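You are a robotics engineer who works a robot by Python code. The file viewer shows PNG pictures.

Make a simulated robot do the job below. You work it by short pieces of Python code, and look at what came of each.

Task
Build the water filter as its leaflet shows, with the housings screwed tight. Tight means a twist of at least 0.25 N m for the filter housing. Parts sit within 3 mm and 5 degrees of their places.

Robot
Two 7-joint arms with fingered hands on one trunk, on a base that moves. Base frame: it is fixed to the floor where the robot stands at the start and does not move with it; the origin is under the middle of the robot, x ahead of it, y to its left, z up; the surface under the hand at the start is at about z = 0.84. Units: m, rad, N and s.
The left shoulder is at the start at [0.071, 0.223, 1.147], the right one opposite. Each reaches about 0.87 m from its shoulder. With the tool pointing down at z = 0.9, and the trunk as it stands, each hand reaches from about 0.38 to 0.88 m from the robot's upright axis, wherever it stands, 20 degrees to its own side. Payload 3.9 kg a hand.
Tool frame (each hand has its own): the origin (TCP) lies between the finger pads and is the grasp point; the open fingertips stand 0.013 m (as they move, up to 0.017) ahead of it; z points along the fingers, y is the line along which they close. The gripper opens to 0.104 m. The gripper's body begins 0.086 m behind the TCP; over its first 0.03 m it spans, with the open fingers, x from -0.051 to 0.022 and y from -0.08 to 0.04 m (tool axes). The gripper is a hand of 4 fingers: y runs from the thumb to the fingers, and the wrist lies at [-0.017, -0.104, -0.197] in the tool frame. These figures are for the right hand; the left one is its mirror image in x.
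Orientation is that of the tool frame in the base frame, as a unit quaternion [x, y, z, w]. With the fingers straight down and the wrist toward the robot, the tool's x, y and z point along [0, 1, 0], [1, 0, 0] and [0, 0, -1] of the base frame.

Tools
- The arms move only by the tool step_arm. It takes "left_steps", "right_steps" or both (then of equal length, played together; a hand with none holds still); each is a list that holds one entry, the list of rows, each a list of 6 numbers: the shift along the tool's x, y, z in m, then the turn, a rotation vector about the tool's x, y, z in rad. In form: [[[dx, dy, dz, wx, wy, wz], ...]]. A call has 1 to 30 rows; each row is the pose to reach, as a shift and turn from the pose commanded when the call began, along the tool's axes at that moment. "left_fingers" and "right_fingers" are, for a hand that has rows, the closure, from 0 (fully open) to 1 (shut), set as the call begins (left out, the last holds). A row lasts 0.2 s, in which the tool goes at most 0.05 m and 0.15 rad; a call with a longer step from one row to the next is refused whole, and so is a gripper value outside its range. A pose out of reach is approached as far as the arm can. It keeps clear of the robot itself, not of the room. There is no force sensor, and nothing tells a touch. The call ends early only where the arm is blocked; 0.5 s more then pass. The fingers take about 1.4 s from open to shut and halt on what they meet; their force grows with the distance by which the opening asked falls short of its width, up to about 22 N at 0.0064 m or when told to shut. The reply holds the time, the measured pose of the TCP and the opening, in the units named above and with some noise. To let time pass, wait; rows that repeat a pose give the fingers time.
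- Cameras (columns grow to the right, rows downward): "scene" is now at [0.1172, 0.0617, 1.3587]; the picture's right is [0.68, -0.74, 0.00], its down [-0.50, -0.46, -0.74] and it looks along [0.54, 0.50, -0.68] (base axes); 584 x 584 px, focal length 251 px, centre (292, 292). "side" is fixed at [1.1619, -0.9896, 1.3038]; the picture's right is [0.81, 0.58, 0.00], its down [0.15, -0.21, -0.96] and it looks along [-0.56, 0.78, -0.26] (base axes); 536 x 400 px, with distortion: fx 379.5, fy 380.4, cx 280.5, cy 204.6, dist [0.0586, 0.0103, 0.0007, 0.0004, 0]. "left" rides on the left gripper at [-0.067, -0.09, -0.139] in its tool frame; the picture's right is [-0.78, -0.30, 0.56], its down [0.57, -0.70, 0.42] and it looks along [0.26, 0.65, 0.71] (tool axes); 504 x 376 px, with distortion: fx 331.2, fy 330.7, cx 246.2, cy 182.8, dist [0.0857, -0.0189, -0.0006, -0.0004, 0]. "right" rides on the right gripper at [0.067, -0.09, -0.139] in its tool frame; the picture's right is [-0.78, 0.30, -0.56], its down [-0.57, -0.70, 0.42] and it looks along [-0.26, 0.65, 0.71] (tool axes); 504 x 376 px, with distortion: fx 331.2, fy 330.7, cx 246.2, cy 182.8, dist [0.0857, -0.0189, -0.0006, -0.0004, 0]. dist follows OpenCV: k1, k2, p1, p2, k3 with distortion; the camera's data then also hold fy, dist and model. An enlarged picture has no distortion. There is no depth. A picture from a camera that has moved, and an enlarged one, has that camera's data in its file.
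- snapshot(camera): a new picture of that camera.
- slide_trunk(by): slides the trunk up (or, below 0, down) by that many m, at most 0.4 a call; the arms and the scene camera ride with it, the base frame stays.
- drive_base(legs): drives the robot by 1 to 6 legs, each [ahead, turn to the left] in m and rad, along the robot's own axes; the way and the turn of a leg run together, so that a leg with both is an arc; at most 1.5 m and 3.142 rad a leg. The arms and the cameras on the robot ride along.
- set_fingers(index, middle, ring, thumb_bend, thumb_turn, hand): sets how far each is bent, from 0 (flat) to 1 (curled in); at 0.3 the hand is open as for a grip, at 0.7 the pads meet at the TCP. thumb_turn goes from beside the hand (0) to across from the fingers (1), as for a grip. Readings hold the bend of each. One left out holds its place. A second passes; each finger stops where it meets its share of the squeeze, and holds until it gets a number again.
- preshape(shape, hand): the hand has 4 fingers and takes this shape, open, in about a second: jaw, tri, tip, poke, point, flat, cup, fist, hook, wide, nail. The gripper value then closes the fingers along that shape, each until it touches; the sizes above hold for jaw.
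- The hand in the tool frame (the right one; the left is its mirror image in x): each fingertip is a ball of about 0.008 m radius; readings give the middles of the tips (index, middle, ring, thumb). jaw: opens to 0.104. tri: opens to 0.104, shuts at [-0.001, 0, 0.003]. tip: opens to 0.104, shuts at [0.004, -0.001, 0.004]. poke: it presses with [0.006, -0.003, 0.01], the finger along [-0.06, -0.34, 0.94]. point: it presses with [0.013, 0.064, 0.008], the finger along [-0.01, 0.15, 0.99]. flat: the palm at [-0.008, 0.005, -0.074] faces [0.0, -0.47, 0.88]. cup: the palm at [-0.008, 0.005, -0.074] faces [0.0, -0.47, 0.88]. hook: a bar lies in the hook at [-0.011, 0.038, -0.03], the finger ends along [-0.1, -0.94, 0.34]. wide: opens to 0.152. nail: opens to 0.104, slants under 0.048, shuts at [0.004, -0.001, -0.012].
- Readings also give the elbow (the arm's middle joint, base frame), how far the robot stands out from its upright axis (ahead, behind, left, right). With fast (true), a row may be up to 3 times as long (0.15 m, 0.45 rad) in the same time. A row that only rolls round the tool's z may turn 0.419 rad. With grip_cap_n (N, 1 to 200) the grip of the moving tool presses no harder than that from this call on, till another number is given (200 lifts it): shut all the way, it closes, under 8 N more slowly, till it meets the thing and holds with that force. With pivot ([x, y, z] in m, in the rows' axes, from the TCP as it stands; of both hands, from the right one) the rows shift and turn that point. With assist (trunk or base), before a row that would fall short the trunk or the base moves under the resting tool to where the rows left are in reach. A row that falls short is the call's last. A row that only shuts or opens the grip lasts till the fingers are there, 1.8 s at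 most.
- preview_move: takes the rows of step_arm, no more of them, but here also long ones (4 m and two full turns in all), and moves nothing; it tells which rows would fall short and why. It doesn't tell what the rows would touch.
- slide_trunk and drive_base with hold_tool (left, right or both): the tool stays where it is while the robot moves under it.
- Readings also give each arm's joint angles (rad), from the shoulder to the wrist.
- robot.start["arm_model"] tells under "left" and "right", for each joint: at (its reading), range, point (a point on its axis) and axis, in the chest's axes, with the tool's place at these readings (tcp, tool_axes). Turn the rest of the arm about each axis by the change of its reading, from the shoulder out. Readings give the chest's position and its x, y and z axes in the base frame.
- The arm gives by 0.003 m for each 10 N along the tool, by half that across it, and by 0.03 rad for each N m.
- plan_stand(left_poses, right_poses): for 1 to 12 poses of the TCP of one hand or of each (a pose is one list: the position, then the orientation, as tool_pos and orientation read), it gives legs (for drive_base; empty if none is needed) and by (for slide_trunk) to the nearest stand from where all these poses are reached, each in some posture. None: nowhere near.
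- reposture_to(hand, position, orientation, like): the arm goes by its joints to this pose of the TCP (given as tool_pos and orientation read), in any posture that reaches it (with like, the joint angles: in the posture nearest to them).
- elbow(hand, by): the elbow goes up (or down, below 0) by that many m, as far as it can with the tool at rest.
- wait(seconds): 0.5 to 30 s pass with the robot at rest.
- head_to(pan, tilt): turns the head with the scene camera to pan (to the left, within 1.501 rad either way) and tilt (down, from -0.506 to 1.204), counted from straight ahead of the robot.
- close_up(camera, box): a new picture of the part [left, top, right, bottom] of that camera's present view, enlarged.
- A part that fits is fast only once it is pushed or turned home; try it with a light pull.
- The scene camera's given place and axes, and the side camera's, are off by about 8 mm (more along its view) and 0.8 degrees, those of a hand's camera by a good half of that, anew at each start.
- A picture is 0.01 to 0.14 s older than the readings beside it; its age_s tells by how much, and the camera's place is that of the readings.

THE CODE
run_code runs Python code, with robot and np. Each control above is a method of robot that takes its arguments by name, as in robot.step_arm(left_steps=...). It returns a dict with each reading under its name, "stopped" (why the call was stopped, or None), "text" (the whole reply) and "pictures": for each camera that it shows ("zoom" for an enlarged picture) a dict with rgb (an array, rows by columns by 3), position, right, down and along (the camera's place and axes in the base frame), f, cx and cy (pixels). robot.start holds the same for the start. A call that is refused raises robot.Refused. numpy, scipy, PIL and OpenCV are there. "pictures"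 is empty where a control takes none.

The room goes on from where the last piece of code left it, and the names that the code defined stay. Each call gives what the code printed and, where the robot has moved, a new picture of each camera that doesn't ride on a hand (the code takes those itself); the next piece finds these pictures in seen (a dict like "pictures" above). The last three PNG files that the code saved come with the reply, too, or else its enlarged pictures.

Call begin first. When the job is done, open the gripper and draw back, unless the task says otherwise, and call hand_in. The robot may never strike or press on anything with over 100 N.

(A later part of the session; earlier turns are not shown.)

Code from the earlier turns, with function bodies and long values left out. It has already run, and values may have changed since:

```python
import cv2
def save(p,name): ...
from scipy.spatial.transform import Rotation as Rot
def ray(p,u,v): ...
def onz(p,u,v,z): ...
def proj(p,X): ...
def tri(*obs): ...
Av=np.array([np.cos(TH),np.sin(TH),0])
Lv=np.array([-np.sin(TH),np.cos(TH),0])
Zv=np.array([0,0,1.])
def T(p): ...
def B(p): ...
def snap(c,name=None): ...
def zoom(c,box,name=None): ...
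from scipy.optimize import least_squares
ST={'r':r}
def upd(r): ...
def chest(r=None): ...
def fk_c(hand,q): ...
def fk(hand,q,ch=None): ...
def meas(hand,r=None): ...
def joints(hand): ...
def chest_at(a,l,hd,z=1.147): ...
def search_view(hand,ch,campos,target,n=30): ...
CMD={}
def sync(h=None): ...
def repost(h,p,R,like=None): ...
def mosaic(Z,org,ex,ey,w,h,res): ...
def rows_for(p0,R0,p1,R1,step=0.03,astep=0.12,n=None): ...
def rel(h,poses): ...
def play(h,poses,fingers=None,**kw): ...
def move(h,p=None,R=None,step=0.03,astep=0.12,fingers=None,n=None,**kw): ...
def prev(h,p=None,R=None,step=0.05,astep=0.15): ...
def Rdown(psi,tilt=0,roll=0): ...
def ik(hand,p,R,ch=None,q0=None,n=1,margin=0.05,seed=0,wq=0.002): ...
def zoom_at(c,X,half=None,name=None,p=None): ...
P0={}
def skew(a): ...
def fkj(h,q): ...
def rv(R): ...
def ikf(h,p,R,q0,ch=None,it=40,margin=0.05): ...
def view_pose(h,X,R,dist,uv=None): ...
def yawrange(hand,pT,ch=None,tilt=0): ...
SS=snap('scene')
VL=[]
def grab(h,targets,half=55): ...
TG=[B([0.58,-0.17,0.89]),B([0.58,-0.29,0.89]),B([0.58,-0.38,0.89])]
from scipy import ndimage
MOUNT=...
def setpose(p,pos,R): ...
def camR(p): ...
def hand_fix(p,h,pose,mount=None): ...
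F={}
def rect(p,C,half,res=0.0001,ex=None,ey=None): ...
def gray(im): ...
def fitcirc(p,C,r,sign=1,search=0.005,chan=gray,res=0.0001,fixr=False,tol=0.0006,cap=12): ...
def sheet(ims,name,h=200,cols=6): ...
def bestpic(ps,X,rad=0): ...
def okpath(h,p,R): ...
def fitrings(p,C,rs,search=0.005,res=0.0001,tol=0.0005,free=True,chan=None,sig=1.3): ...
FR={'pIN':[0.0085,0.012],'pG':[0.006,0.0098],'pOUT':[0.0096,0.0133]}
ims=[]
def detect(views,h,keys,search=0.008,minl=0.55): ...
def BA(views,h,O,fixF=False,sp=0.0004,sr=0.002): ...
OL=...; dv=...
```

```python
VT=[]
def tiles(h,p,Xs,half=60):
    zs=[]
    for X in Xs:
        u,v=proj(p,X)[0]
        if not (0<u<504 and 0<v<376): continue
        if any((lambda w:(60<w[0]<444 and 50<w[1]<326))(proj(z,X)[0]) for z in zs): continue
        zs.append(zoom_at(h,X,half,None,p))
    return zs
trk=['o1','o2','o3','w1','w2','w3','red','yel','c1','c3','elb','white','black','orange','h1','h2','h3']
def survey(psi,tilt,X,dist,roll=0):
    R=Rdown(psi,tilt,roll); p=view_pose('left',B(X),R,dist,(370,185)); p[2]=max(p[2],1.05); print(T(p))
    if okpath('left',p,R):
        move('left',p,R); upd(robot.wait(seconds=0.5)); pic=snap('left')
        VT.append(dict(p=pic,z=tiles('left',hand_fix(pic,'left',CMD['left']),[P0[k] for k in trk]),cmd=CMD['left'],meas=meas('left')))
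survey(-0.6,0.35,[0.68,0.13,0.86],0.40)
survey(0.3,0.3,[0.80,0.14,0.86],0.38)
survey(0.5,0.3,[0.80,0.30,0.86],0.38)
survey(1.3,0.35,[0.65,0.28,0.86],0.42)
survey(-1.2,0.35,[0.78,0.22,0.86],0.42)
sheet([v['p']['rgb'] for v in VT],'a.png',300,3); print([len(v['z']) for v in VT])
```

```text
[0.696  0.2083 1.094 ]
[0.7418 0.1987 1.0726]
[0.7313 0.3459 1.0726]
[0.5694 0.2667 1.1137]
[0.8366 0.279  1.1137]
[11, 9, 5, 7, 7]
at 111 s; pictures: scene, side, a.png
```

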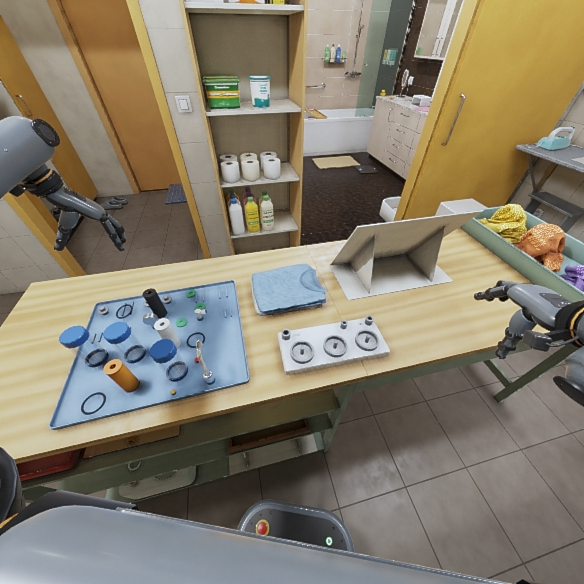

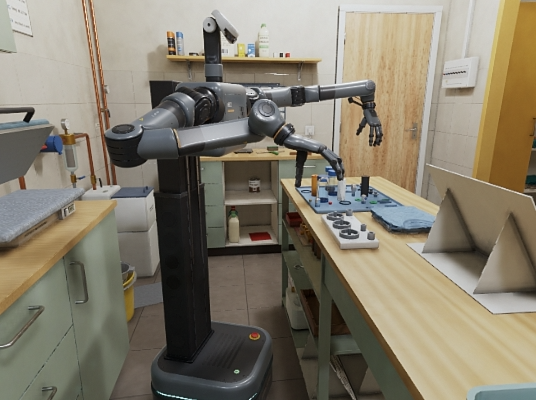

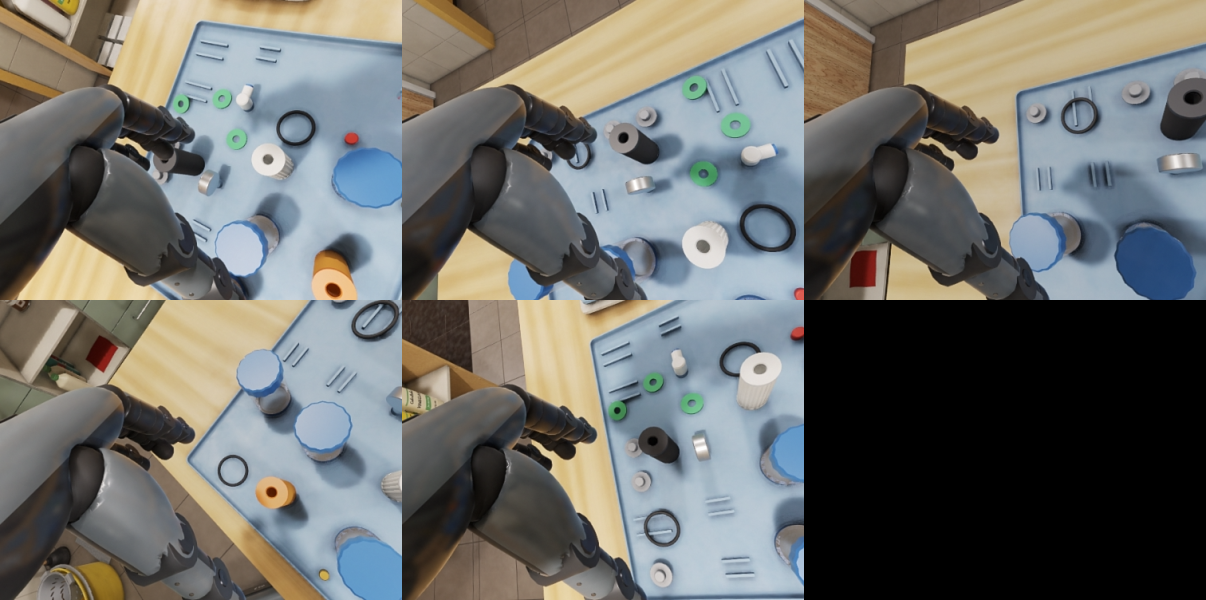

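```python
man=[dict(w1=(237,139),w2=(222,98),w3=(181,103),o1=(296,128),red=(352,138),white=(267,159),orange=(333,289),h2=(241,244),h1=(368,177)),
dict(w1=(302,173),w2=(333,125),w3=(293,87),o1=(366,228),white=(301,246),black=(222,137),c1=(245,116),red=(398,294)),
dict(c3=(231,112),c2=(331,90),o2=(276,115),black=(388,97),h3=(235,242),h2=(351,260)),
dict(h3=(260,70),h2=(323,126),orange=(272,192),o3=(233,170),yel=(324,276),o2=(374,19)),
dict(w1=(290,103),w2=(251,82),w3=(215,110),white=(358,69),black=(252,142),c1=(229,147),c2=(239,181),c3=(258,275),o2=(260,227),o1=(338,59),red=(396,33))]
s=376/300
for k in trk+['c2']:
    ob=[(hand_fix(v['p'],'left',v['cmd']),(m[k][0]+.5)*s-.5,(m[k][1]+.5)*s-.5) for v,m in zip(VT,man) if k in m]
    if len(ob)>=2: F[k],e=tri(*ob); print(k,T(F[k]),len(ob),round(max(e),4))
    elif len(ob)==1: F[k]=onz(*ob[0],{'o3':0.848,'yel':0.853,'h1':0.955}[k]); print(k,T(F[k]),'1')
def patches(views,h,k,half,X=None):
    X=F[k] if X is None else X; out=[]
    for v in views:
        ps=[hand_fix(p,h,v['cmd']) for p in v['z']+[v['p']]]; p=bestpic(ps,X,half*0.5); u=proj(p,X)[0]
        if 0<u[0]<504 and 0<u[1]<376: out.append(rect(p,X,half,half/100)[0])
    return out
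ims=[]
for k in ['o1','w1','white','c2','h2','red']: 
    pp=patches(VT,'left',k,0.035 if k[0] in 'oh' else 0.02); ims+=(pp+[np.zeros((201,201,3))]*4)[:4]
sheet(ims,'a.png',201,8)
```

```text
o1 [0.6916 0.0955 0.8451] 3 0.0012
o2 [0.8541 0.3194 0.8629] 3 0.0013
o3 [0.5651 0.3358 0.848 ] 1
w1 [0.7704 0.1405 0.8463] 3 0.0013
w2 [0.8206 0.0849 0.8503] 3 0.0015
w3 [0.8917 0.1143 0.8532] 3 0.0011
red [0.6223 0.0905 0.8509] 3 0.0029
yel [0.5423 0.1475 0.853 ] 1
c1 [0.8754 0.1893 0.8601] 2 0.0015
c3 [0.8714 0.3832 0.8648] 2 0.0002
white [0.6923 0.1582 0.9438] 3 0.0014
black [0.8243 0.208  0.9421] 3 0.0024
orange [0.5894 0.2561 0.9306] 2 0.0003
h1 [0.5988 0.1404 0.955 ] 1
h2 [0.6838 0.258  0.9548] 3 0.0025
h3 [0.6952 0.3529 0.9743] 2 0.0013
c2 [0.8637 0.2494 0.8911] 2 0.0007
at 111 s; pictures: a.png
```

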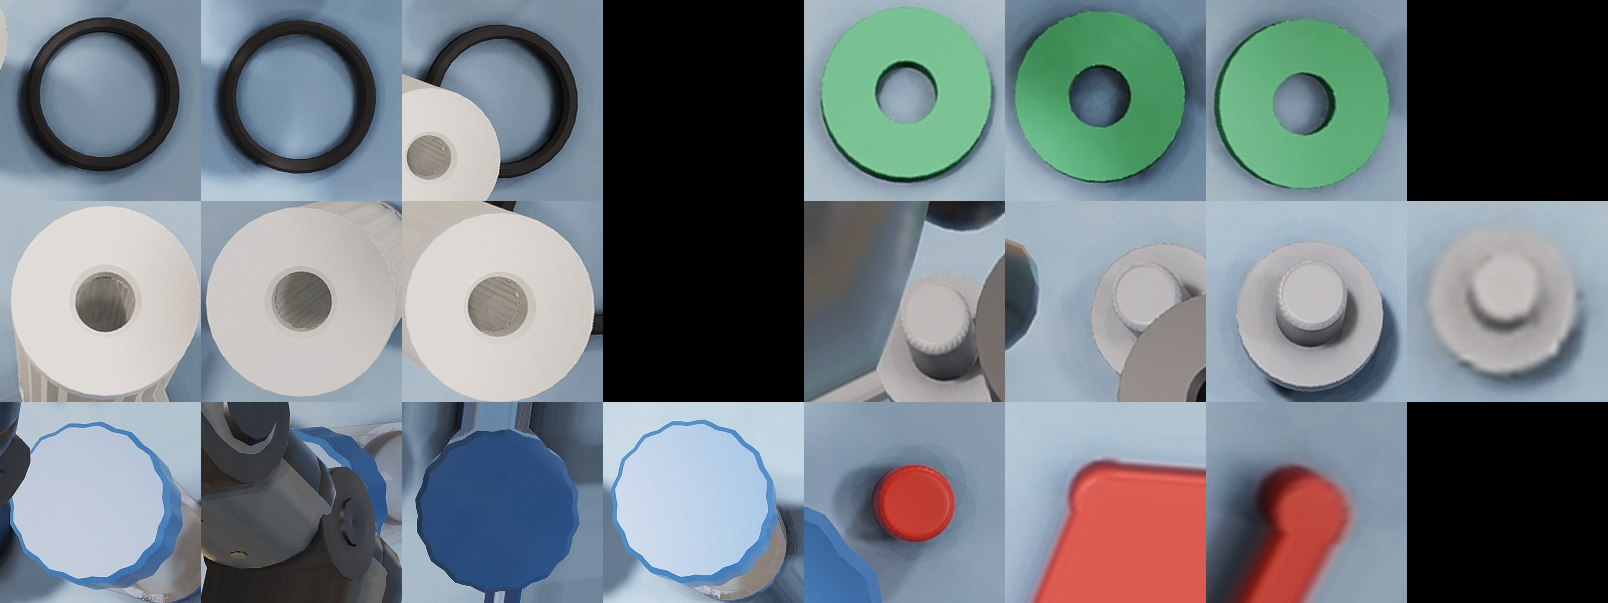

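```python
FR.update(o1=[0.0222,0.0267],o3=[0.0222,0.0267],w1=[0.0062,0.017],w2=[0.0062,0.017],white=[0.0072,0.019],black=[0.0072,0.019],orange=[0.0072,0.019],h1=[0.027],h2=[0.027],h3=[0.027])
for k,z in dict(o1=0.8465,o3=0.8465,w1=0.847,w2=0.847,white=0.941,black=0.941,orange=0.941,h1=0.958,h2=0.958,h3=0.958).items():
    ob=[(hand_fix(v['p'],'left',v['cmd']),(m[k][0]+.5)*s-.5,(m[k][1]+.5)*s-.5) for v,m in zip(VT,man) if k in m]
    F[k]=np.mean([onz(*o,z) for o in ob],0)
KS=['pIN','pG','pOUT','s1','s2','s3','o1','o3','w1','w2','white','black','orange']
SS2=snap('scene'); SD=snap('side')
SZ={k:zoom_at('scene',F[k],49,None,SS2) for k in KS}
DZ={k:zoom_at('side',F[k],45,None,SD) for k in KS}
ims=[]; 
for k in KS:
    ims.append(rect(SZ[k],F[k],0.05,0.0005)[0])
for k in KS:
    im=DZ[k]['rgb'].copy(); u,v=proj(DZ[k],F[k])[0]; u=int(u); v=int(v); cv2.drawMarker(im,(u,v),(255,0,0),0,10,1); ims.append(np.pad(im,((100,100),(100,100),(0,0)))[v:v+201,u:u+201])
sheet(ims,'a.png',201,7)
print(SS['position'],SS2['position'],SS['along'],SS2['along'])
```

```text
[0.2117 0.0925 1.4787] [0.2117 0.0925 1.4793] [ 0.6013  0.3517 -0.7175] [ 0.6014  0.3515 -0.7174]
at 111 s; pictures: a.png
```

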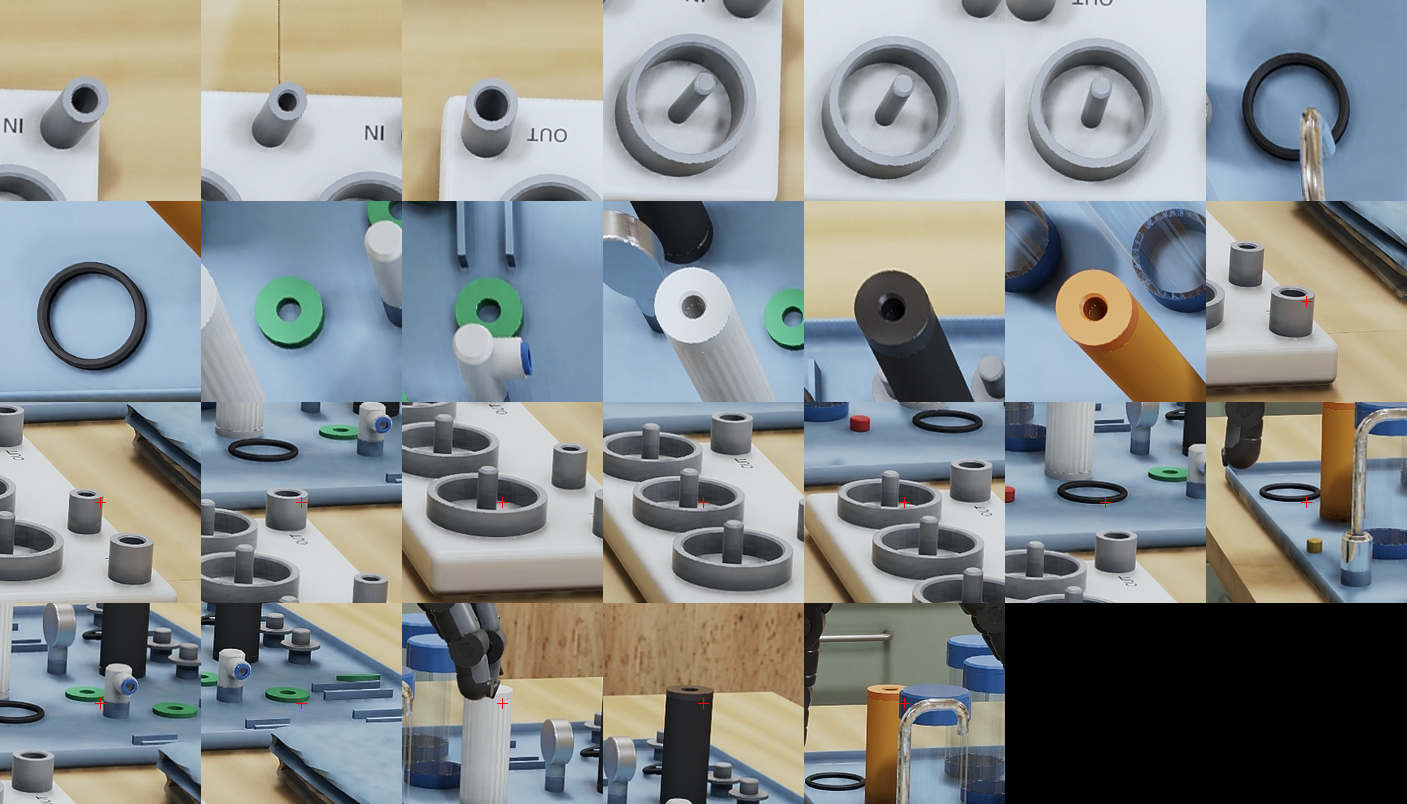

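```python
def camdir(p,X):
    d=camR(p).T@(X-p['position']); return d[:2]/d[2]
sidepick=dict(pIN=(87,92),pG=(86,92),pOUT=(86,92),s1=(85,93),s2=(85,92),s3=(86,92),o1=(87,90),o3=(84,90),w1=(87,89),w2=(87,90),black=(87,86),orange=(85,86))
OD_={}
for k,(a,b) in sidepick.items():
    p=DZ[k]; u,v=proj(p,F[k])[0]; OD_[k]=np.array([(int(u)+a-100-p['cx'])/p['f'],(int(v)+b-100-p['cy'])/p['f']])
OS_={}
for k in KS:
    o=fitrings(SZ[k],F[k],FR[k],0.012,res=0.0002,tol=0.0008)
    print(k,T(o['C']-F[k]),o['r'],round(o['inl'],2))
    if o['inl']>0.5: OS_[k]=camdir(SZ[k],o['C'])
KT=['o1','o3','w1','w2','white','black','orange','h1','h2','h3']
OT=detect(VT,'left',KT,0.005,0.45); print([(o[0],o[1]) for o in OT])
views=VL+VT; O=OL+[(o[0]+len(VL),)+o[1:] for o in OT]
keys=[k for k in KS+['h1','h2','h3'] if sum(o[1]==k for o in O)+(k in OS_)+(k in OD_)>=2]
n=len(views); m0=MOUNT['left']
def meanpose(v):
    return 0.75*v['cmd'][0]+0.25*v['meas'][0], v['cmd'][1]@Rot.from_rotvec(0.4*rv(v['cmd'][1].T@v['meas'][1])).as_matrix()
MP=[meanpose(v) for v in views]; SR=camR(SS2); DR=camR(SD)
def unp(x):
    m=(m0[0]+x[:3],m0[1]@Rot.from_rotvec(x[3:6]).as_matrix())
    sc=(SS2['position']+x[6:9],SR@Rot.from_rotvec(x[9:12]).as_matrix()); sd=(SD['position']+x[12:15],DR@Rot.from_rotvec(x[15:18]).as_matrix())
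    return m,sc,sd,x[18:18+6*n].reshape(n,6),{k:F[k]+x[18+6*n+3*j:21+6*n+3*j] for j,k in enumerate(keys)}
def fres(x):
    m,sc,sd,dv,Fs=unp(x); Rs=Rot.from_rotvec(dv[:,3:]).as_matrix(); cams=[]
    for i in range(n):
        R=MP[i][1]@Rs[i]; cams.append((MP[i][0]+dv[i,:3]+R@m[0],R@m[1]))
    res=[]
    def e(c,k,d,s):
        w=c[1].T@(Fs[k]-c[0]); res.extend((w[:2]/w[2]-d)/s)
    for i,k,d,_,_ in O:
        if k in Fs: e(cams[i],k,d,0.0003)
    for k,d in OS_.items(): e(sc,k,d,0.0003)
    for k,d in OD_.items(): e(sd,k,d,0.0003)
    zc=[Fs['s1'][2]-Fs['s2'][2],Fs['s3'][2]-Fs['s2'][2],Fs['o1'][2]-Fs['o3'][2],Fs['w1'][2]-Fs['w2'][2],Fs['white'][2]-Fs['black'][2],Fs['white'][2]-Fs['orange'][2]]
    return np.r_[res,np.array(zc)/0.0002,(dv[:,:3]/0.0004).ravel(),(dv[:,3:]/0.002).ravel(),x[:3]/0.01,x[3:6]/0.02,x[6:9]/0.01,x[9:12]/0.02,x[12:15]/0.012,x[15:18]/0.02,x[18+6*n:]/0.05]
sol=least_squares(fres,np.zeros(18+6*n+3*len(keys)),loss='soft_l1',x_scale=0.001)
m,sc,sd,dv,Fs=unp(sol.x); sdv=np.sqrt(np.diag(np.linalg.inv(sol.jac.T@sol.jac)))
print(sol.x[:18].reshape(3,6),sdv[:18].reshape(3,6)); print(np.round(dv*1000,1))
no=sum(o[1] in Fs for o in O); print(np.round(sol.fun[:2*no],1)); print(np.round(sol.fun[2*no:2*no+2*len(OS_)+2*len(OD_)+6],1))
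for j,k in enumerate(keys): print(k,T(Fs[k]),sdv[18+6*n+3*j:21+6*n+3*j],np.mean([o[3] for o in O if o[1]==k],0))
```

```text
pIN [0.0009 0.0072 0.    ] [0.0075 0.0115] 0.76
pG [-0.      0.0066  0.    ] [0.0055 0.0096] 0.75
pOUT [-0.0015  0.0052  0.    ] [0.0089 0.0131] 0.78
s1 [-0.0047  0.0112  0.    ] [0.0292 0.0336] 0.37
s2 [-0.0062  0.009   0.    ] [0.0289 0.0331] 0.37
s3 [-0.0077  0.0062  0.    ] [0.0293 0.0329] 0.4
o1 [-0.0027  0.0055  0.    ] [0.0218 0.0267] 0.63
o3 [-0.0068  0.0048  0.    ] [0.0219 0.0268] 0.79
w1 [-0.0041  0.0064  0.    ] [0.0061 0.0168] 0.98
w2 [-0.0047  0.0069  0.    ] [0.0061 0.0168] 0.82
white [-0.0017  0.0056  0.    ] [0.0071 0.019 ] 0.8
black [-0.0029  0.0064  0.    ] [0.0071 0.0187] 0.75
orange [-0.0029  0.0059  0.    ] [0.0072 0.019 ] 0.85
[(0, 'o1'), (0, 'w1'), (0, 'w2'), (0, 'white'), (0, 'black'), (0, 'orange'), (1, 'o1'), (1, 'w1'), (1, 'w2'), (1, 'white'), (1, 'black'), (2, 'black'), (3, 'o3'), (3, 'orange'), (4, 'o1'), (4, 'w1'), (4, 'w2'), (4, 'white'), (4, 'black')]
[[ 0.0004 -0.0003 -0.0006 -0.0005  0.0003 -0.0004]
 [-0.0067  0.0005  0.0002  0.009   0.0125  0.0055]
 [-0.0016  0.0106 -0.0017 -0.0045  0.0042  0.0006]] [[0.0004 0.0004 0.001  0.0013 0.0012 0.0013]
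 [0.0013 0.0012 0.0015 0.0017 0.0018 0.0008]
 [0.0019 0.0031 0.0031 0.0017 0.0011 0.002 ]]
[[ 0.2 -0.1 -0.1 -0.3  0.4 -0.4]
 [ 0.7  0.3  0.3 -2.7  2.1  0.1]
 [-0.4  0.1  0.2  2.9 -0.1  0.6]
 [-0.2  0.  -0.2  0.2 -2.7 -0.4]
 [-0.7  0.   0.1 -0.5 -0.4 -1.8]
 [ 0.3 -0.4 -0.1 -1.4  0.7 -0.9]
 [-0.   0.  -0.1 -0.7 -0.8  2.3]
 [ 0.1 -0.1  0.1 -0.4 -1.   0.6]
 [ 0.1 -0.   0.  -1.   0.1  0.8]
 [-0.2  0.2 -0.1  0.7 -0.  -0.7]
 [-0.5  0.4  0.   1.7  0.7  1.2]
 [ 0.3 -0.3 -0.1  0.8 -0.5  1.6]
 [-0.2  0.1 -0.  -0.2  0.7 -0.6]
 [ 0.  -0.2  0.   0.4  0.6 -0.2]
 [ 0.2 -0.1  0.1  0.7 -0.3 -2.1]]
[-0.3  0.3 -0.2 -0.6  0.2  0.2  0.5  0.3 -0.1  0.1 -0.  -0.3  0.3 -0.1 -0.3 -0.1 -0.2 -0.2  0.   0.1 -0.5 -0.   0.3  0.3  0.4  0.6 -0.6 -1.6 -0.3
 -0.6 -0.4 -0.1 -0.1  0.1  1.3  1.7  1.2  1.3 -0.1  0.1 -0.1 -0.2 -0.4 -0.9 -0.1 -0.3  0.5 -0.1 -0.   0.2 -0.4 -0.  -0.7 -0.2  0.9  0.7 -0.2 -0.5
 -0.1 -0.5  1.2  0.9  0.1 -0.3 -0.8  0.  -0.2 -0.5  0.7  1.5 -0.4 -0.5 -0.3 -0.4 -0.1  0.2  0.5  0.   0.1 -0.1 -0.2  0.2  0.6  0.2  0.1 -0.4 -0.1
  0.7 -0.3 -0.3 -0.1 -0.1  0.  -0.2  0.5 -0.  -0.2  0.2 -0.2  0.1 -0.   0.   0.2  0.2 -0.4  0.2  0.  -0.4 -0.1 -0.1  0.6  0.1 -0.1  0.  -0.2 -0.
  0.1  0.1  0.   0.4 -0.  -0.5  0.1  0.5  0.  -0.5 -0.2  0.1]
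[-0.3  0.1  0.5 -0.3 -0.1  0.2  0.3  0.1  0.2 -0.2 -0.2 -0.   0.1  0.1  0.2  0.2 -0.3 -0.  -0.3 -0.1 -0.7  0.5  0.3  0.6  0.3 -0.3 -0.  -1.2  0.6
 -0.1 -0.6  0.2  0.5 -0.5 -0.5 -0.1  0.4  0.4  0.  -0.4 -0.5  0.3  0.1  0.4 -0.6  0.3  0.1 -0.3 -0.3  0.1]
pIN [ 0.6132 -0.4186  0.8913] [0.0005 0.0004 0.0009] [0.0077 0.0116]
pG [ 0.6167 -0.3384  0.8912] [0.0003 0.0003 0.0009] [0.0056 0.0096]
pOUT [ 0.6242 -0.1633  0.8909] [0.0003 0.0003 0.0009] [0.0092 0.0131]
s1 [ 0.5528 -0.3832  0.883 ] [0.0003 0.0004 0.0009] [0.0285 0.0327]
s2 [ 0.5569 -0.2883  0.8831] [0.0003 0.0002 0.0008] [0.0285 0.0327]
s3 [ 0.5609 -0.1936  0.8832] [0.0002 0.0002 0.0008] [0.0285 0.0327]
o1 [0.6923 0.0962 0.8479] [0.0004 0.0003 0.0011] [0.0219 0.0268]
o3 [0.5629 0.3363 0.8478] [0.0005 0.0005 0.0011] [0.0217 0.0269]
w1 [0.7704 0.1411 0.8485] [0.0004 0.0004 0.0011] [0.0062 0.0169]
w2 [0.8213 0.0844 0.8486] [0.0004 0.0004 0.0011] [0.0062 0.017 ]
white [0.6918 0.1581 0.9446] [0.0003 0.0003 0.0011] [0.0073 0.0191]
black [0.824  0.2076 0.9446] [0.0003 0.0004 0.0011] [0.0074 0.0191]
orange [0.5896 0.2548 0.9446] [0.0003 0.0004 0.0011] [0.0073 0.019 ]
at 111 s; pictures: none, as the robot has not moved
```

```python
MOUNT['left']=m; F.update(Fs)
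SCOR=(SR.T@(sc[0]-SS2['position']),SR.T@sc[1]); SIDE=sd
def fix(p,c):
    if c=='scene':
        R=camR(p); return setpose(p,p['position']+R@SCOR[0],R@SCOR[1])
    if c=='side': return setpose(p,*SIDE)
    return hand_fix(p,c,meanpose(dict(cmd=CMD[c],meas=meas(c))))
def cam(c,name=None): return fix(snap(c,name),c)
def zm(c,X,half=None,name=None,p=None):
    return fix(zoom_at(c,X,half,name,p or cam(c)),c)
def elev(p,X,half,res=None,grid=0.005,hh=None,ex=None):
    """view on the upright plane through X that faces the camera; ticks in mm of true height"""
    res=res or half/200; hh=hh or half
    if ex is None:
        d=X-p['position']; d[2]=0; d/=np.linalg.norm(d); ex=np.cross(d,Zv)
    nx=int(round(half/res)); ny=int(round(hh/res)); U,V=np.meshgrid(np.arange(-nx,nx+1)*res,np.arange(-ny,ny+1)*res)
    uv=proj(p,X+U.reshape(-1,1)*ex-V.reshape(-1,1)*Zv).astype(np.float32).reshape(U.shape+(2,))
    im=cv2.remap(np.asarray(p['rgb']).astype(np.uint8),uv[...,0],uv[...,1],cv2.INTER_CUBIC)
    if grid:
        for z in np.arange(np.ceil((X[2]-hh)/grid),np.floor((X[2]+hh)/grid)+1)*grid:
            y=int(round(ny-(z-X[2])/res)); big=round(z/grid)%2==0
            cv2.line(im,(0,y),(14 if big else 7,y),(255,0,0),1); cv2.line(im,(nx-2,y),(nx+2,y),(255,0,0),1)
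            if big: cv2.putText(im,'%d'%round(z*1000),(16,y+4),0,0.38,(255,0,0),1)
        for x in np.arange(-np.floor(half/grid),np.floor(half/grid)+1)*grid:
            xx=int(round(nx+x/res)); cv2.line(im,(xx,2*ny),(xx,2*ny-(12 if round(x/grid)%2==0 else 6)),(255,0,0),1)
    return im
pd=cam('side'); ps=cam('scene')
def both(X,half): return [elev(zm('side',X,None,None,pd),X,half),elev(zm('scene',X,None,None,ps),X,half)]
ims=[]
for X,hf in [(F['s1'],0.04),(F['pIN']-[0,0,0.005],0.03),(F['pOUT']-[0,0,0.005],0.03)]: ims+=both(X,hf)
sheet(ims[0::2]+ims[1::2],'a.png',401,3)
```

```text
at 111 s; pictures: a.png
```

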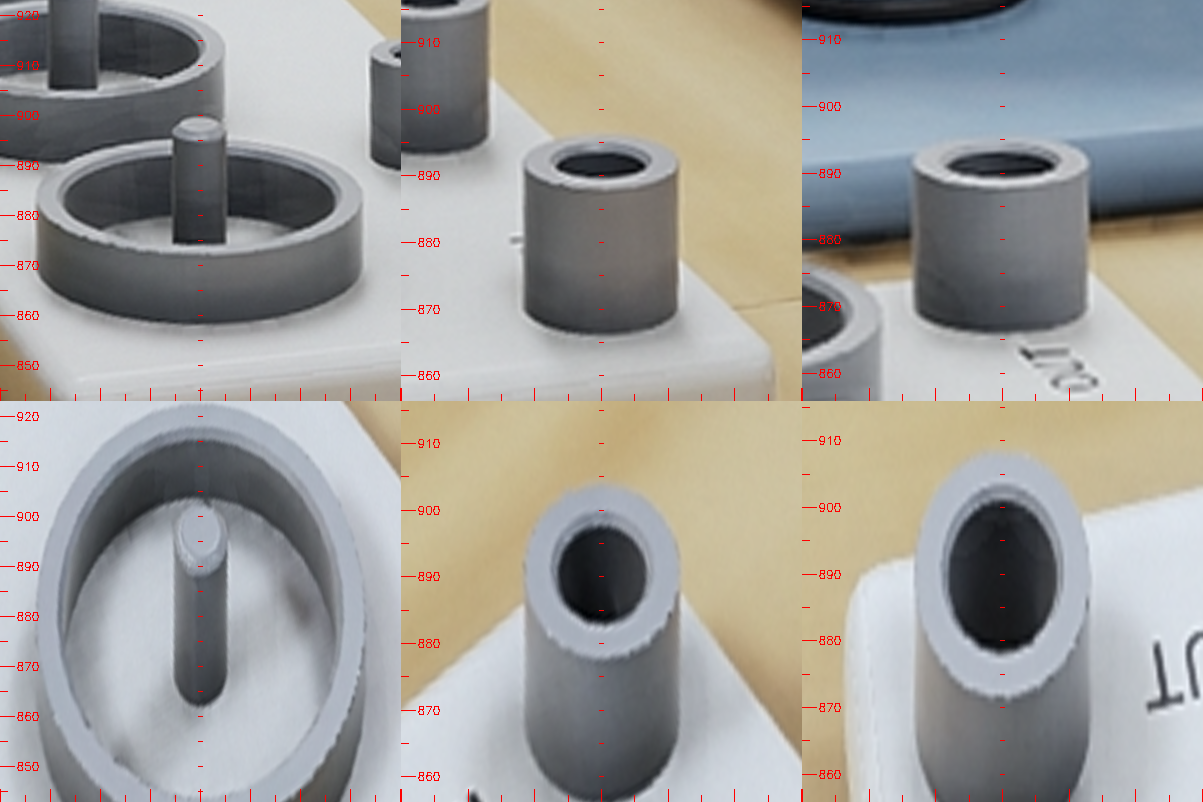

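```python
move('left',B([0.66,-0.05,1.06]),Rdown(-0.3))
def hold(h,n=1,fingers=None,**kw): return play(h,[CMD[h]]*n,fingers,**kw)
def tips(h='left'): return np.array(ST['r'][h+'_fingertips'])
TAB={}; ims=[]
for shp in ['tri','tip','nail']:
    upd(robot.preshape(shape=shp,hand='left')); TAB[shp]=[]
    for c_ in [0,0.15,0.3,0.4,0.5,0.6,0.7,0.8,0.9,1.0]:
        r=hold('left',1,c_,grip_cap_n=10); TAB[shp].append((c_,r['left_finger_gap'],tips(),r['left_bend']))
        print(shp,c_,r['left_finger_gap'],(tips()*1000).round(1).tolist(),r['left_bend'])
        if c_ in (0.5,0.8):
            X=CMD['left'][0]+[0,0,0.02]; ims.append(elev(zm('side',X),X,0.07,grid=0.01))
sheet(ims,'a.png',401,3)
```

```text
tri 0 0.1039 [[-12.6, 58.9, 2.7], [11.5, 60.3, 4.1], [29.5, -7.1, -53.5], [-0.1, -60.0, 1.5]] [0.3, 0.3, 0.95, 0.3, 0.98]
tri 0.15 0.0908 [[-12.2, 50.5, 4.2], [11.0, 50.8, 4.3], [29.5, -7.1, -53.9], [0.4, -52.9, 3.4]] [0.36, 0.36, 0.95, 0.34, 0.98]
tri 0.3 0.0691 [[-10.9, 42.1, 3.2], [11.3, 41.7, 4.3], [30.5, -7.5, -55.8], [0.7, -40.9, 3.0]] [0.43, 0.44, 0.96, 0.43, 0.99]
tri 0.4 0.0635 [[-9.8, 37.9, 3.9], [11.6, 39.3, 4.1], [29.8, -6.6, -54.2], [0.0, -39.3, 3.4]] [0.46, 0.46, 0.95, 0.45, 1.0]
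tri 0.5 0.0502 [[-9.9, 32.8, 3.9], [11.7, 32.5, 4.1], [29.8, -6.6, -54.2], [0.2, -33.9, 2.7]] [0.51, 0.51, 0.95, 0.52, 1.0]
tri 0.6 0.0408 [[-9.0, 28.5, 4.7], [11.0, 29.3, 4.3], [29.8, -6.6, -54.2], [-0.2, -29.3, 2.6]] [0.54, 0.54, 0.95, 0.54, 1.0]
tri 0.7 0.0308 [[-8.5, 23.3, 3.9], [10.9, 24.1, 4.8], [29.8, -6.6, -54.2], [-0.6, -23.9, 2.8]] [0.58, 0.58, 0.95, 0.58, 1.0]
tri 0.8 0.0213 [[-7.7, 18.3, 3.8], [11.3, 18.4, 3.5], [29.8, -6.6, -54.2], [0.0, -19.1, 3.7]] [0.62, 0.62, 0.95, 0.62, 1.0]
tri 0.9 0.013 [[-8.3, 11.8, 3.2], [11.2, 12.3, 3.3], [30.3, -6.9, -55.4], [-0.4, -11.8, 2.2]] [0.68, 0.67, 0.96, 0.65, 1.0]
tri 1.0 0.0 [[-6.9, 4.7, 4.5], [11.3, 3.7, 2.4], [30.3, -6.9, -55.4], [-0.1, -5.7, 2.8]] [0.7, 0.71, 0.96, 0.7, 1.0]
tip 0 0.0992 [[-11.6, 57.5, 3.1], [11.3, -3.4, -45.7], [30.4, -6.9, -54.2], [0.1, -60.2, 1.0]] [0.31, 0.93, 0.95, 0.3, 0.98]
tip 0.15 0.087 [[-11.3, 51.2, 3.2], [11.3, -3.4, -45.7], [30.4, -6.9, -54.2], [-0.2, -52.6, 3.6]] [0.37, 0.93, 0.95, 0.37, 0.98]
tip 0.3 0.0713 [[-11.3, 43.0, 4.4], [11.3, -3.4, -45.7], [30.3, -6.9, -52.6], [0.3, -44.7, 3.3]] [0.43, 0.93, 0.95, 0.42, 0.99]
tip 0.4 0.0649 [[-10.4, 37.0, 4.1], [11.5, -2.9, -46.2], [29.7, -7.3, -53.5], [0.0, -39.8, 2.8]] [0.47, 0.93, 0.95, 0.42, 1.0]
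tip 0.5 0.0503 [[-10.1, 30.9, 4.2], [11.5, -2.9, -46.2], [29.7, -7.3, -53.5], [0.4, -34.5, 2.9]] [0.52, 0.93, 0.95, 0.51, 1.0]
tip 0.6 0.0405 [[-8.6, 27.0, 3.6], [10.4, -4.7, -45.8], [29.7, -7.3, -53.5], [0.0, -29.7, 3.4]] [0.55, 0.93, 0.95, 0.55, 1.0]
tip 0.7 0.0323 [[-9.3, 23.3, 4.5], [11.0, -2.5, -46.0], [29.7, -7.3, -53.5], [0.2, -25.0, 2.9]] [0.59, 0.93, 0.95, 0.58, 1.0]
tip 0.8 0.022 [[-7.6, 15.5, 2.9], [11.6, -3.2, -46.1], [30.3, -7.1, -55.2], [-0.1, -17.1, 1.6]] [0.65, 0.94, 0.96, 0.61, 1.0]
tip 0.9 0.0119 [[-6.8, 8.1, 3.1], [11.1, -4.1, -46.5], [30.3, -7.1, -55.2], [-1.0, -10.0, 2.0]] [0.7, 0.94, 0.96, 0.65, 1.0]
tip 1.0 0.0 [[-7.2, 3.3, 4.1], [10.9, -2.9, -47.5], [30.3, -7.1, -55.2], [0.0, -6.7, 3.0]] [0.71, 0.94, 0.96, 0.7, 1.0]
nail 0 0.0951 [[-11.9, 54.9, 4.6], [11.0, -3.6, -45.9], [30.2, -6.7, -54.4], [0.1, -59.9, 1.2]] [0.32, 0.93, 0.95, 0.35, 0.98]
nail 0.15 0.0912 [[-10.9, 45.7, 6.2], [11.4, -2.8, -46.4], [29.9, -7.2, -55.2], [0.5, -47.0, 3.1]] [0.38, 0.94, 0.96, 0.37, 0.99]
nail 0.3 0.0739 [[-11.3, 42.1, 3.8], [11.1, -4.2, -45.8], [30.9, -6.9, -53.9], [-0.6, -45.7, 3.4]] [0.43, 0.93, 0.95, 0.41, 0.99]
nail 0.4 0.0627 [[-10.2, 36.3, -2.4], [10.8, -2.6, -46.3], [30.9, -6.9, -53.9], [0.0, -38.7, -3.7]] [0.51, 0.93, 0.95, 0.4, 1.0]
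nail 0.5 0.0525 [[-9.9, 33.0, -8.7], [10.2, -4.7, -45.9], [30.9, -6.9, -53.9], [-0.2, -34.9, -9.4]] [0.57, 0.93, 0.95, 0.4, 1.0]
nail 0.6 0.0416 [[-10.1, 26.6, -11.9], [10.2, -4.7, -45.9], [30.9, -6.9, -53.9], [0.2, -29.5, -13.7]] [0.65, 0.93, 0.95, 0.42, 1.0]
nail 0.7 0.0297 [[-8.9, 22.5, -12.2], [10.2, -4.7, -45.9], [30.9, -6.9, -53.9], [-0.2, -23.6, -12.6]] [0.7, 0.93, 0.95, 0.5, 1.0]
nail 0.8 0.021 [[-8.6, 17.8, -11.6], [10.2, -4.7, -45.9], [30.9, -6.9, -53.9], [-0.9, -18.9, -12.8]] [0.72, 0.93, 0.95, 0.5, 1.0]
nail 0.9 0.0106 [[-9.0, 11.0, -12.4], [10.8, -3.2, -45.9], [29.4, -8.3, -55.0], [-0.3, -14.3, -12.7]] [0.74, 0.93, 0.95, 0.5, 1.0]
nail 1.0 0.0001 [[-7.1, 2.3, -12.0], [10.6, -3.7, -46.8], [29.4, -8.3, -55.0], [-1.2, -7.4, -14.0]] [0.77, 0.94, 0.96, 0.54, 1.0]
at 147 s; pictures: scene, side, a.png
```

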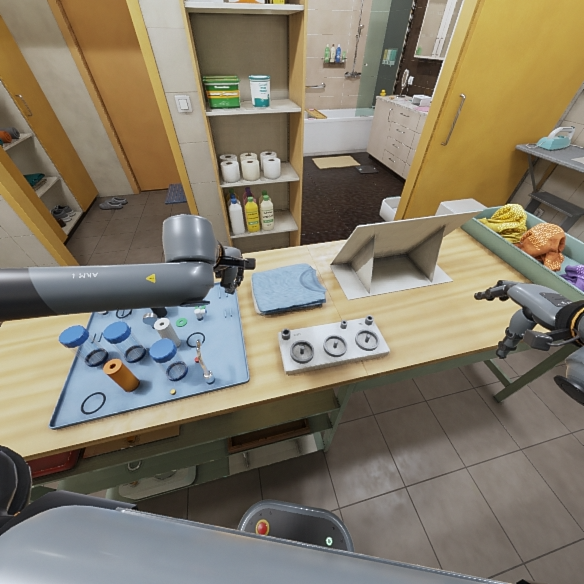

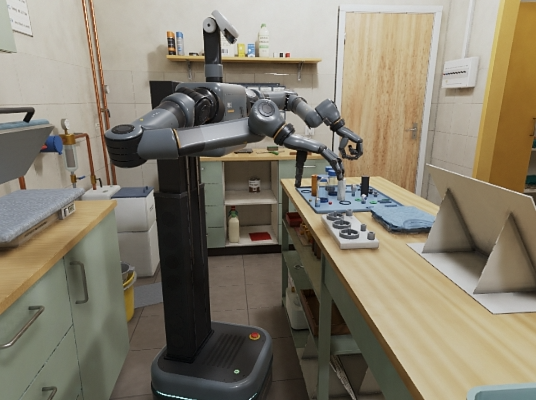

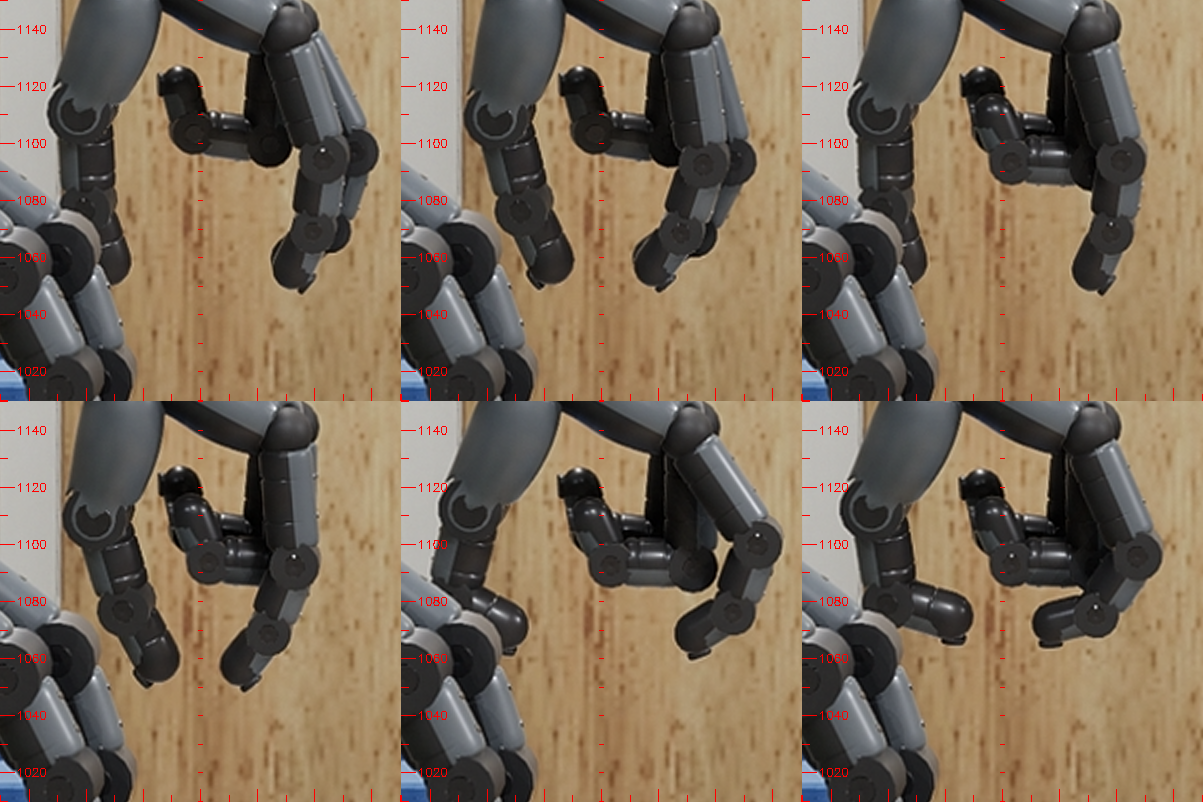

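```python
sync('right')
if okpath('right',B([0.45,-0.56,1.25]),Rdown(-0.3)): move('right',B([0.45,-0.56,1.25]),Rdown(-0.3))
print(joints('right'),T(ST['r']['right_elbow']))
upd(robot.preshape(shape='tri',hand='left')); hold('left',1,0.4)
X=B([0.66,-0.12,1.0]); d=T(X-SIDE[0]); az=np.arctan2(d[1],d[0]); print(az)
ims=[]
for psi in (az-np.pi/2,az-np.pi):
    move('left',X,Rdown(psi)); Y=X+[0,0,0.11]
    ims.append(elev(zm('side',Y,75),Y,0.16,res=0.0005,grid=0.01,hh=0.14))
sheet(ims,'a.png',561,2)
```

```text
[ 0.408  1.773 -0.031  2.107  1.59  -1.222  0.599] [ 0.0087 -0.5497  1.3491]
1.2266856473546839
at 156 s; pictures: scene, side, a.png
```

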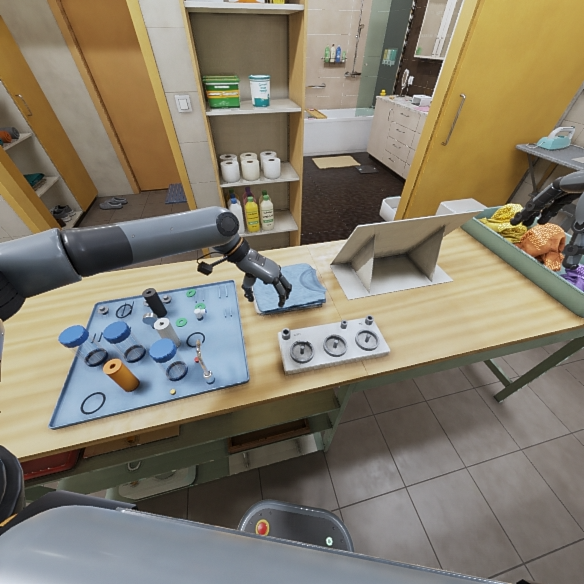

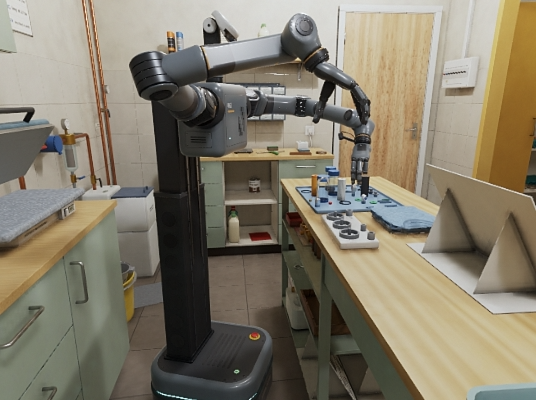

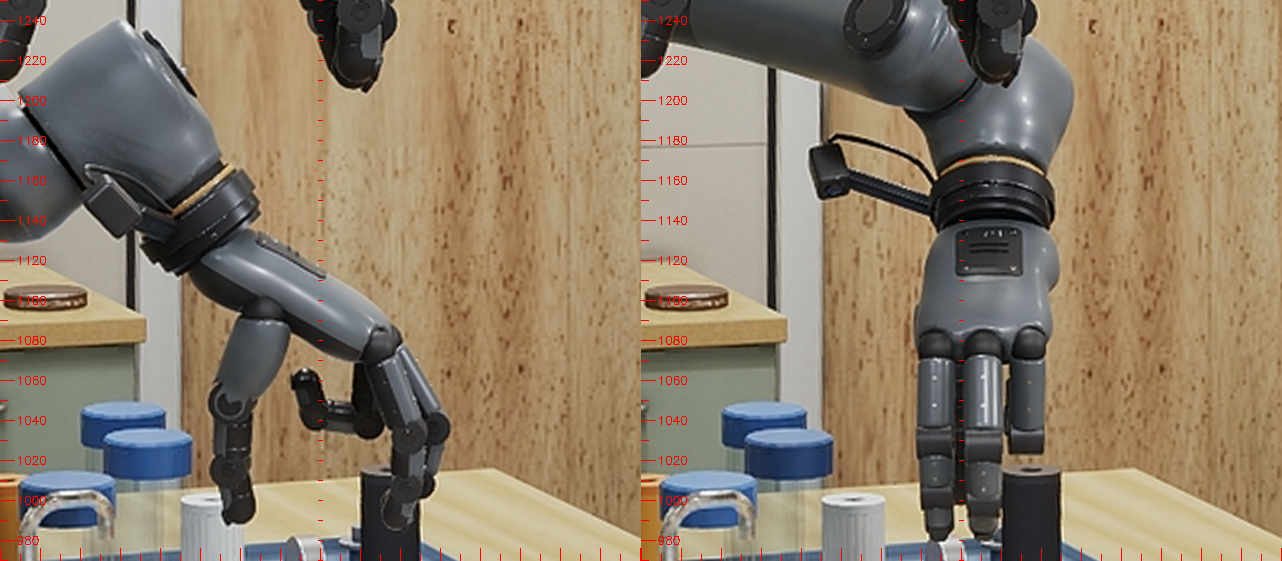

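```python
move('left',B([0.66,-0.14,1.10]),Rdown(-0.8))
def atz(X,z): return np.array([X[0],X[1],z])
def ondir(p,u,v,z): return T(onz(p,u,v,z))
# first guesses from the calibrated head view of before (left hand out of the way then)
S2=fix(SS2,'scene')
G={'tap':onz(S2,210,380,0.847),'gauge':B([0.776,0.205,0.85]),'elb':B([0.778,0.085,0.86]),'h1':F['h1'],'h2':F['h2'],'c1':F['c1'],'red':F['red'],'yel':F['yel']}
print(T(G['tap']))
pd=cam('side'); ims=[]
for k,z,hf in [('tap',0.91,0.075),('h1',0.91,0.075),('gauge',0.875,0.04),('elb',0.865,0.03),('c1',0.86,0.03),('red',0.85,0.02)]:
    X=atz(G[k],z); ims.append(elev(zm('side',X,None,None,pd),X,hf,grid=0.005 if hf<0.05 else 0.01))
sheet(ims,'a.png',401,3)
ims=[]
for k,z,hf in [('h1',0.962,0.04),('h2',0.962,0.04),('h3',0.962,0.04),('c1',0.872,0.025),('c2',0.872,0.025),('c3',0.872,0.025),('gauge',0.89,0.03),('elb',0.88,0.025)]:
    X=atz(G.get(k,F.get(k)),z); pp=patches(VT,'left',k,hf,X); ims+=(pp+[np.zeros((201,201,3))]*4)[:4]
sheet(ims,'b.png',201,8)
```

```text
[0.5545 0.0582 0.847 ]
at 159 s; pictures: scene, side, a.png, b.png
```

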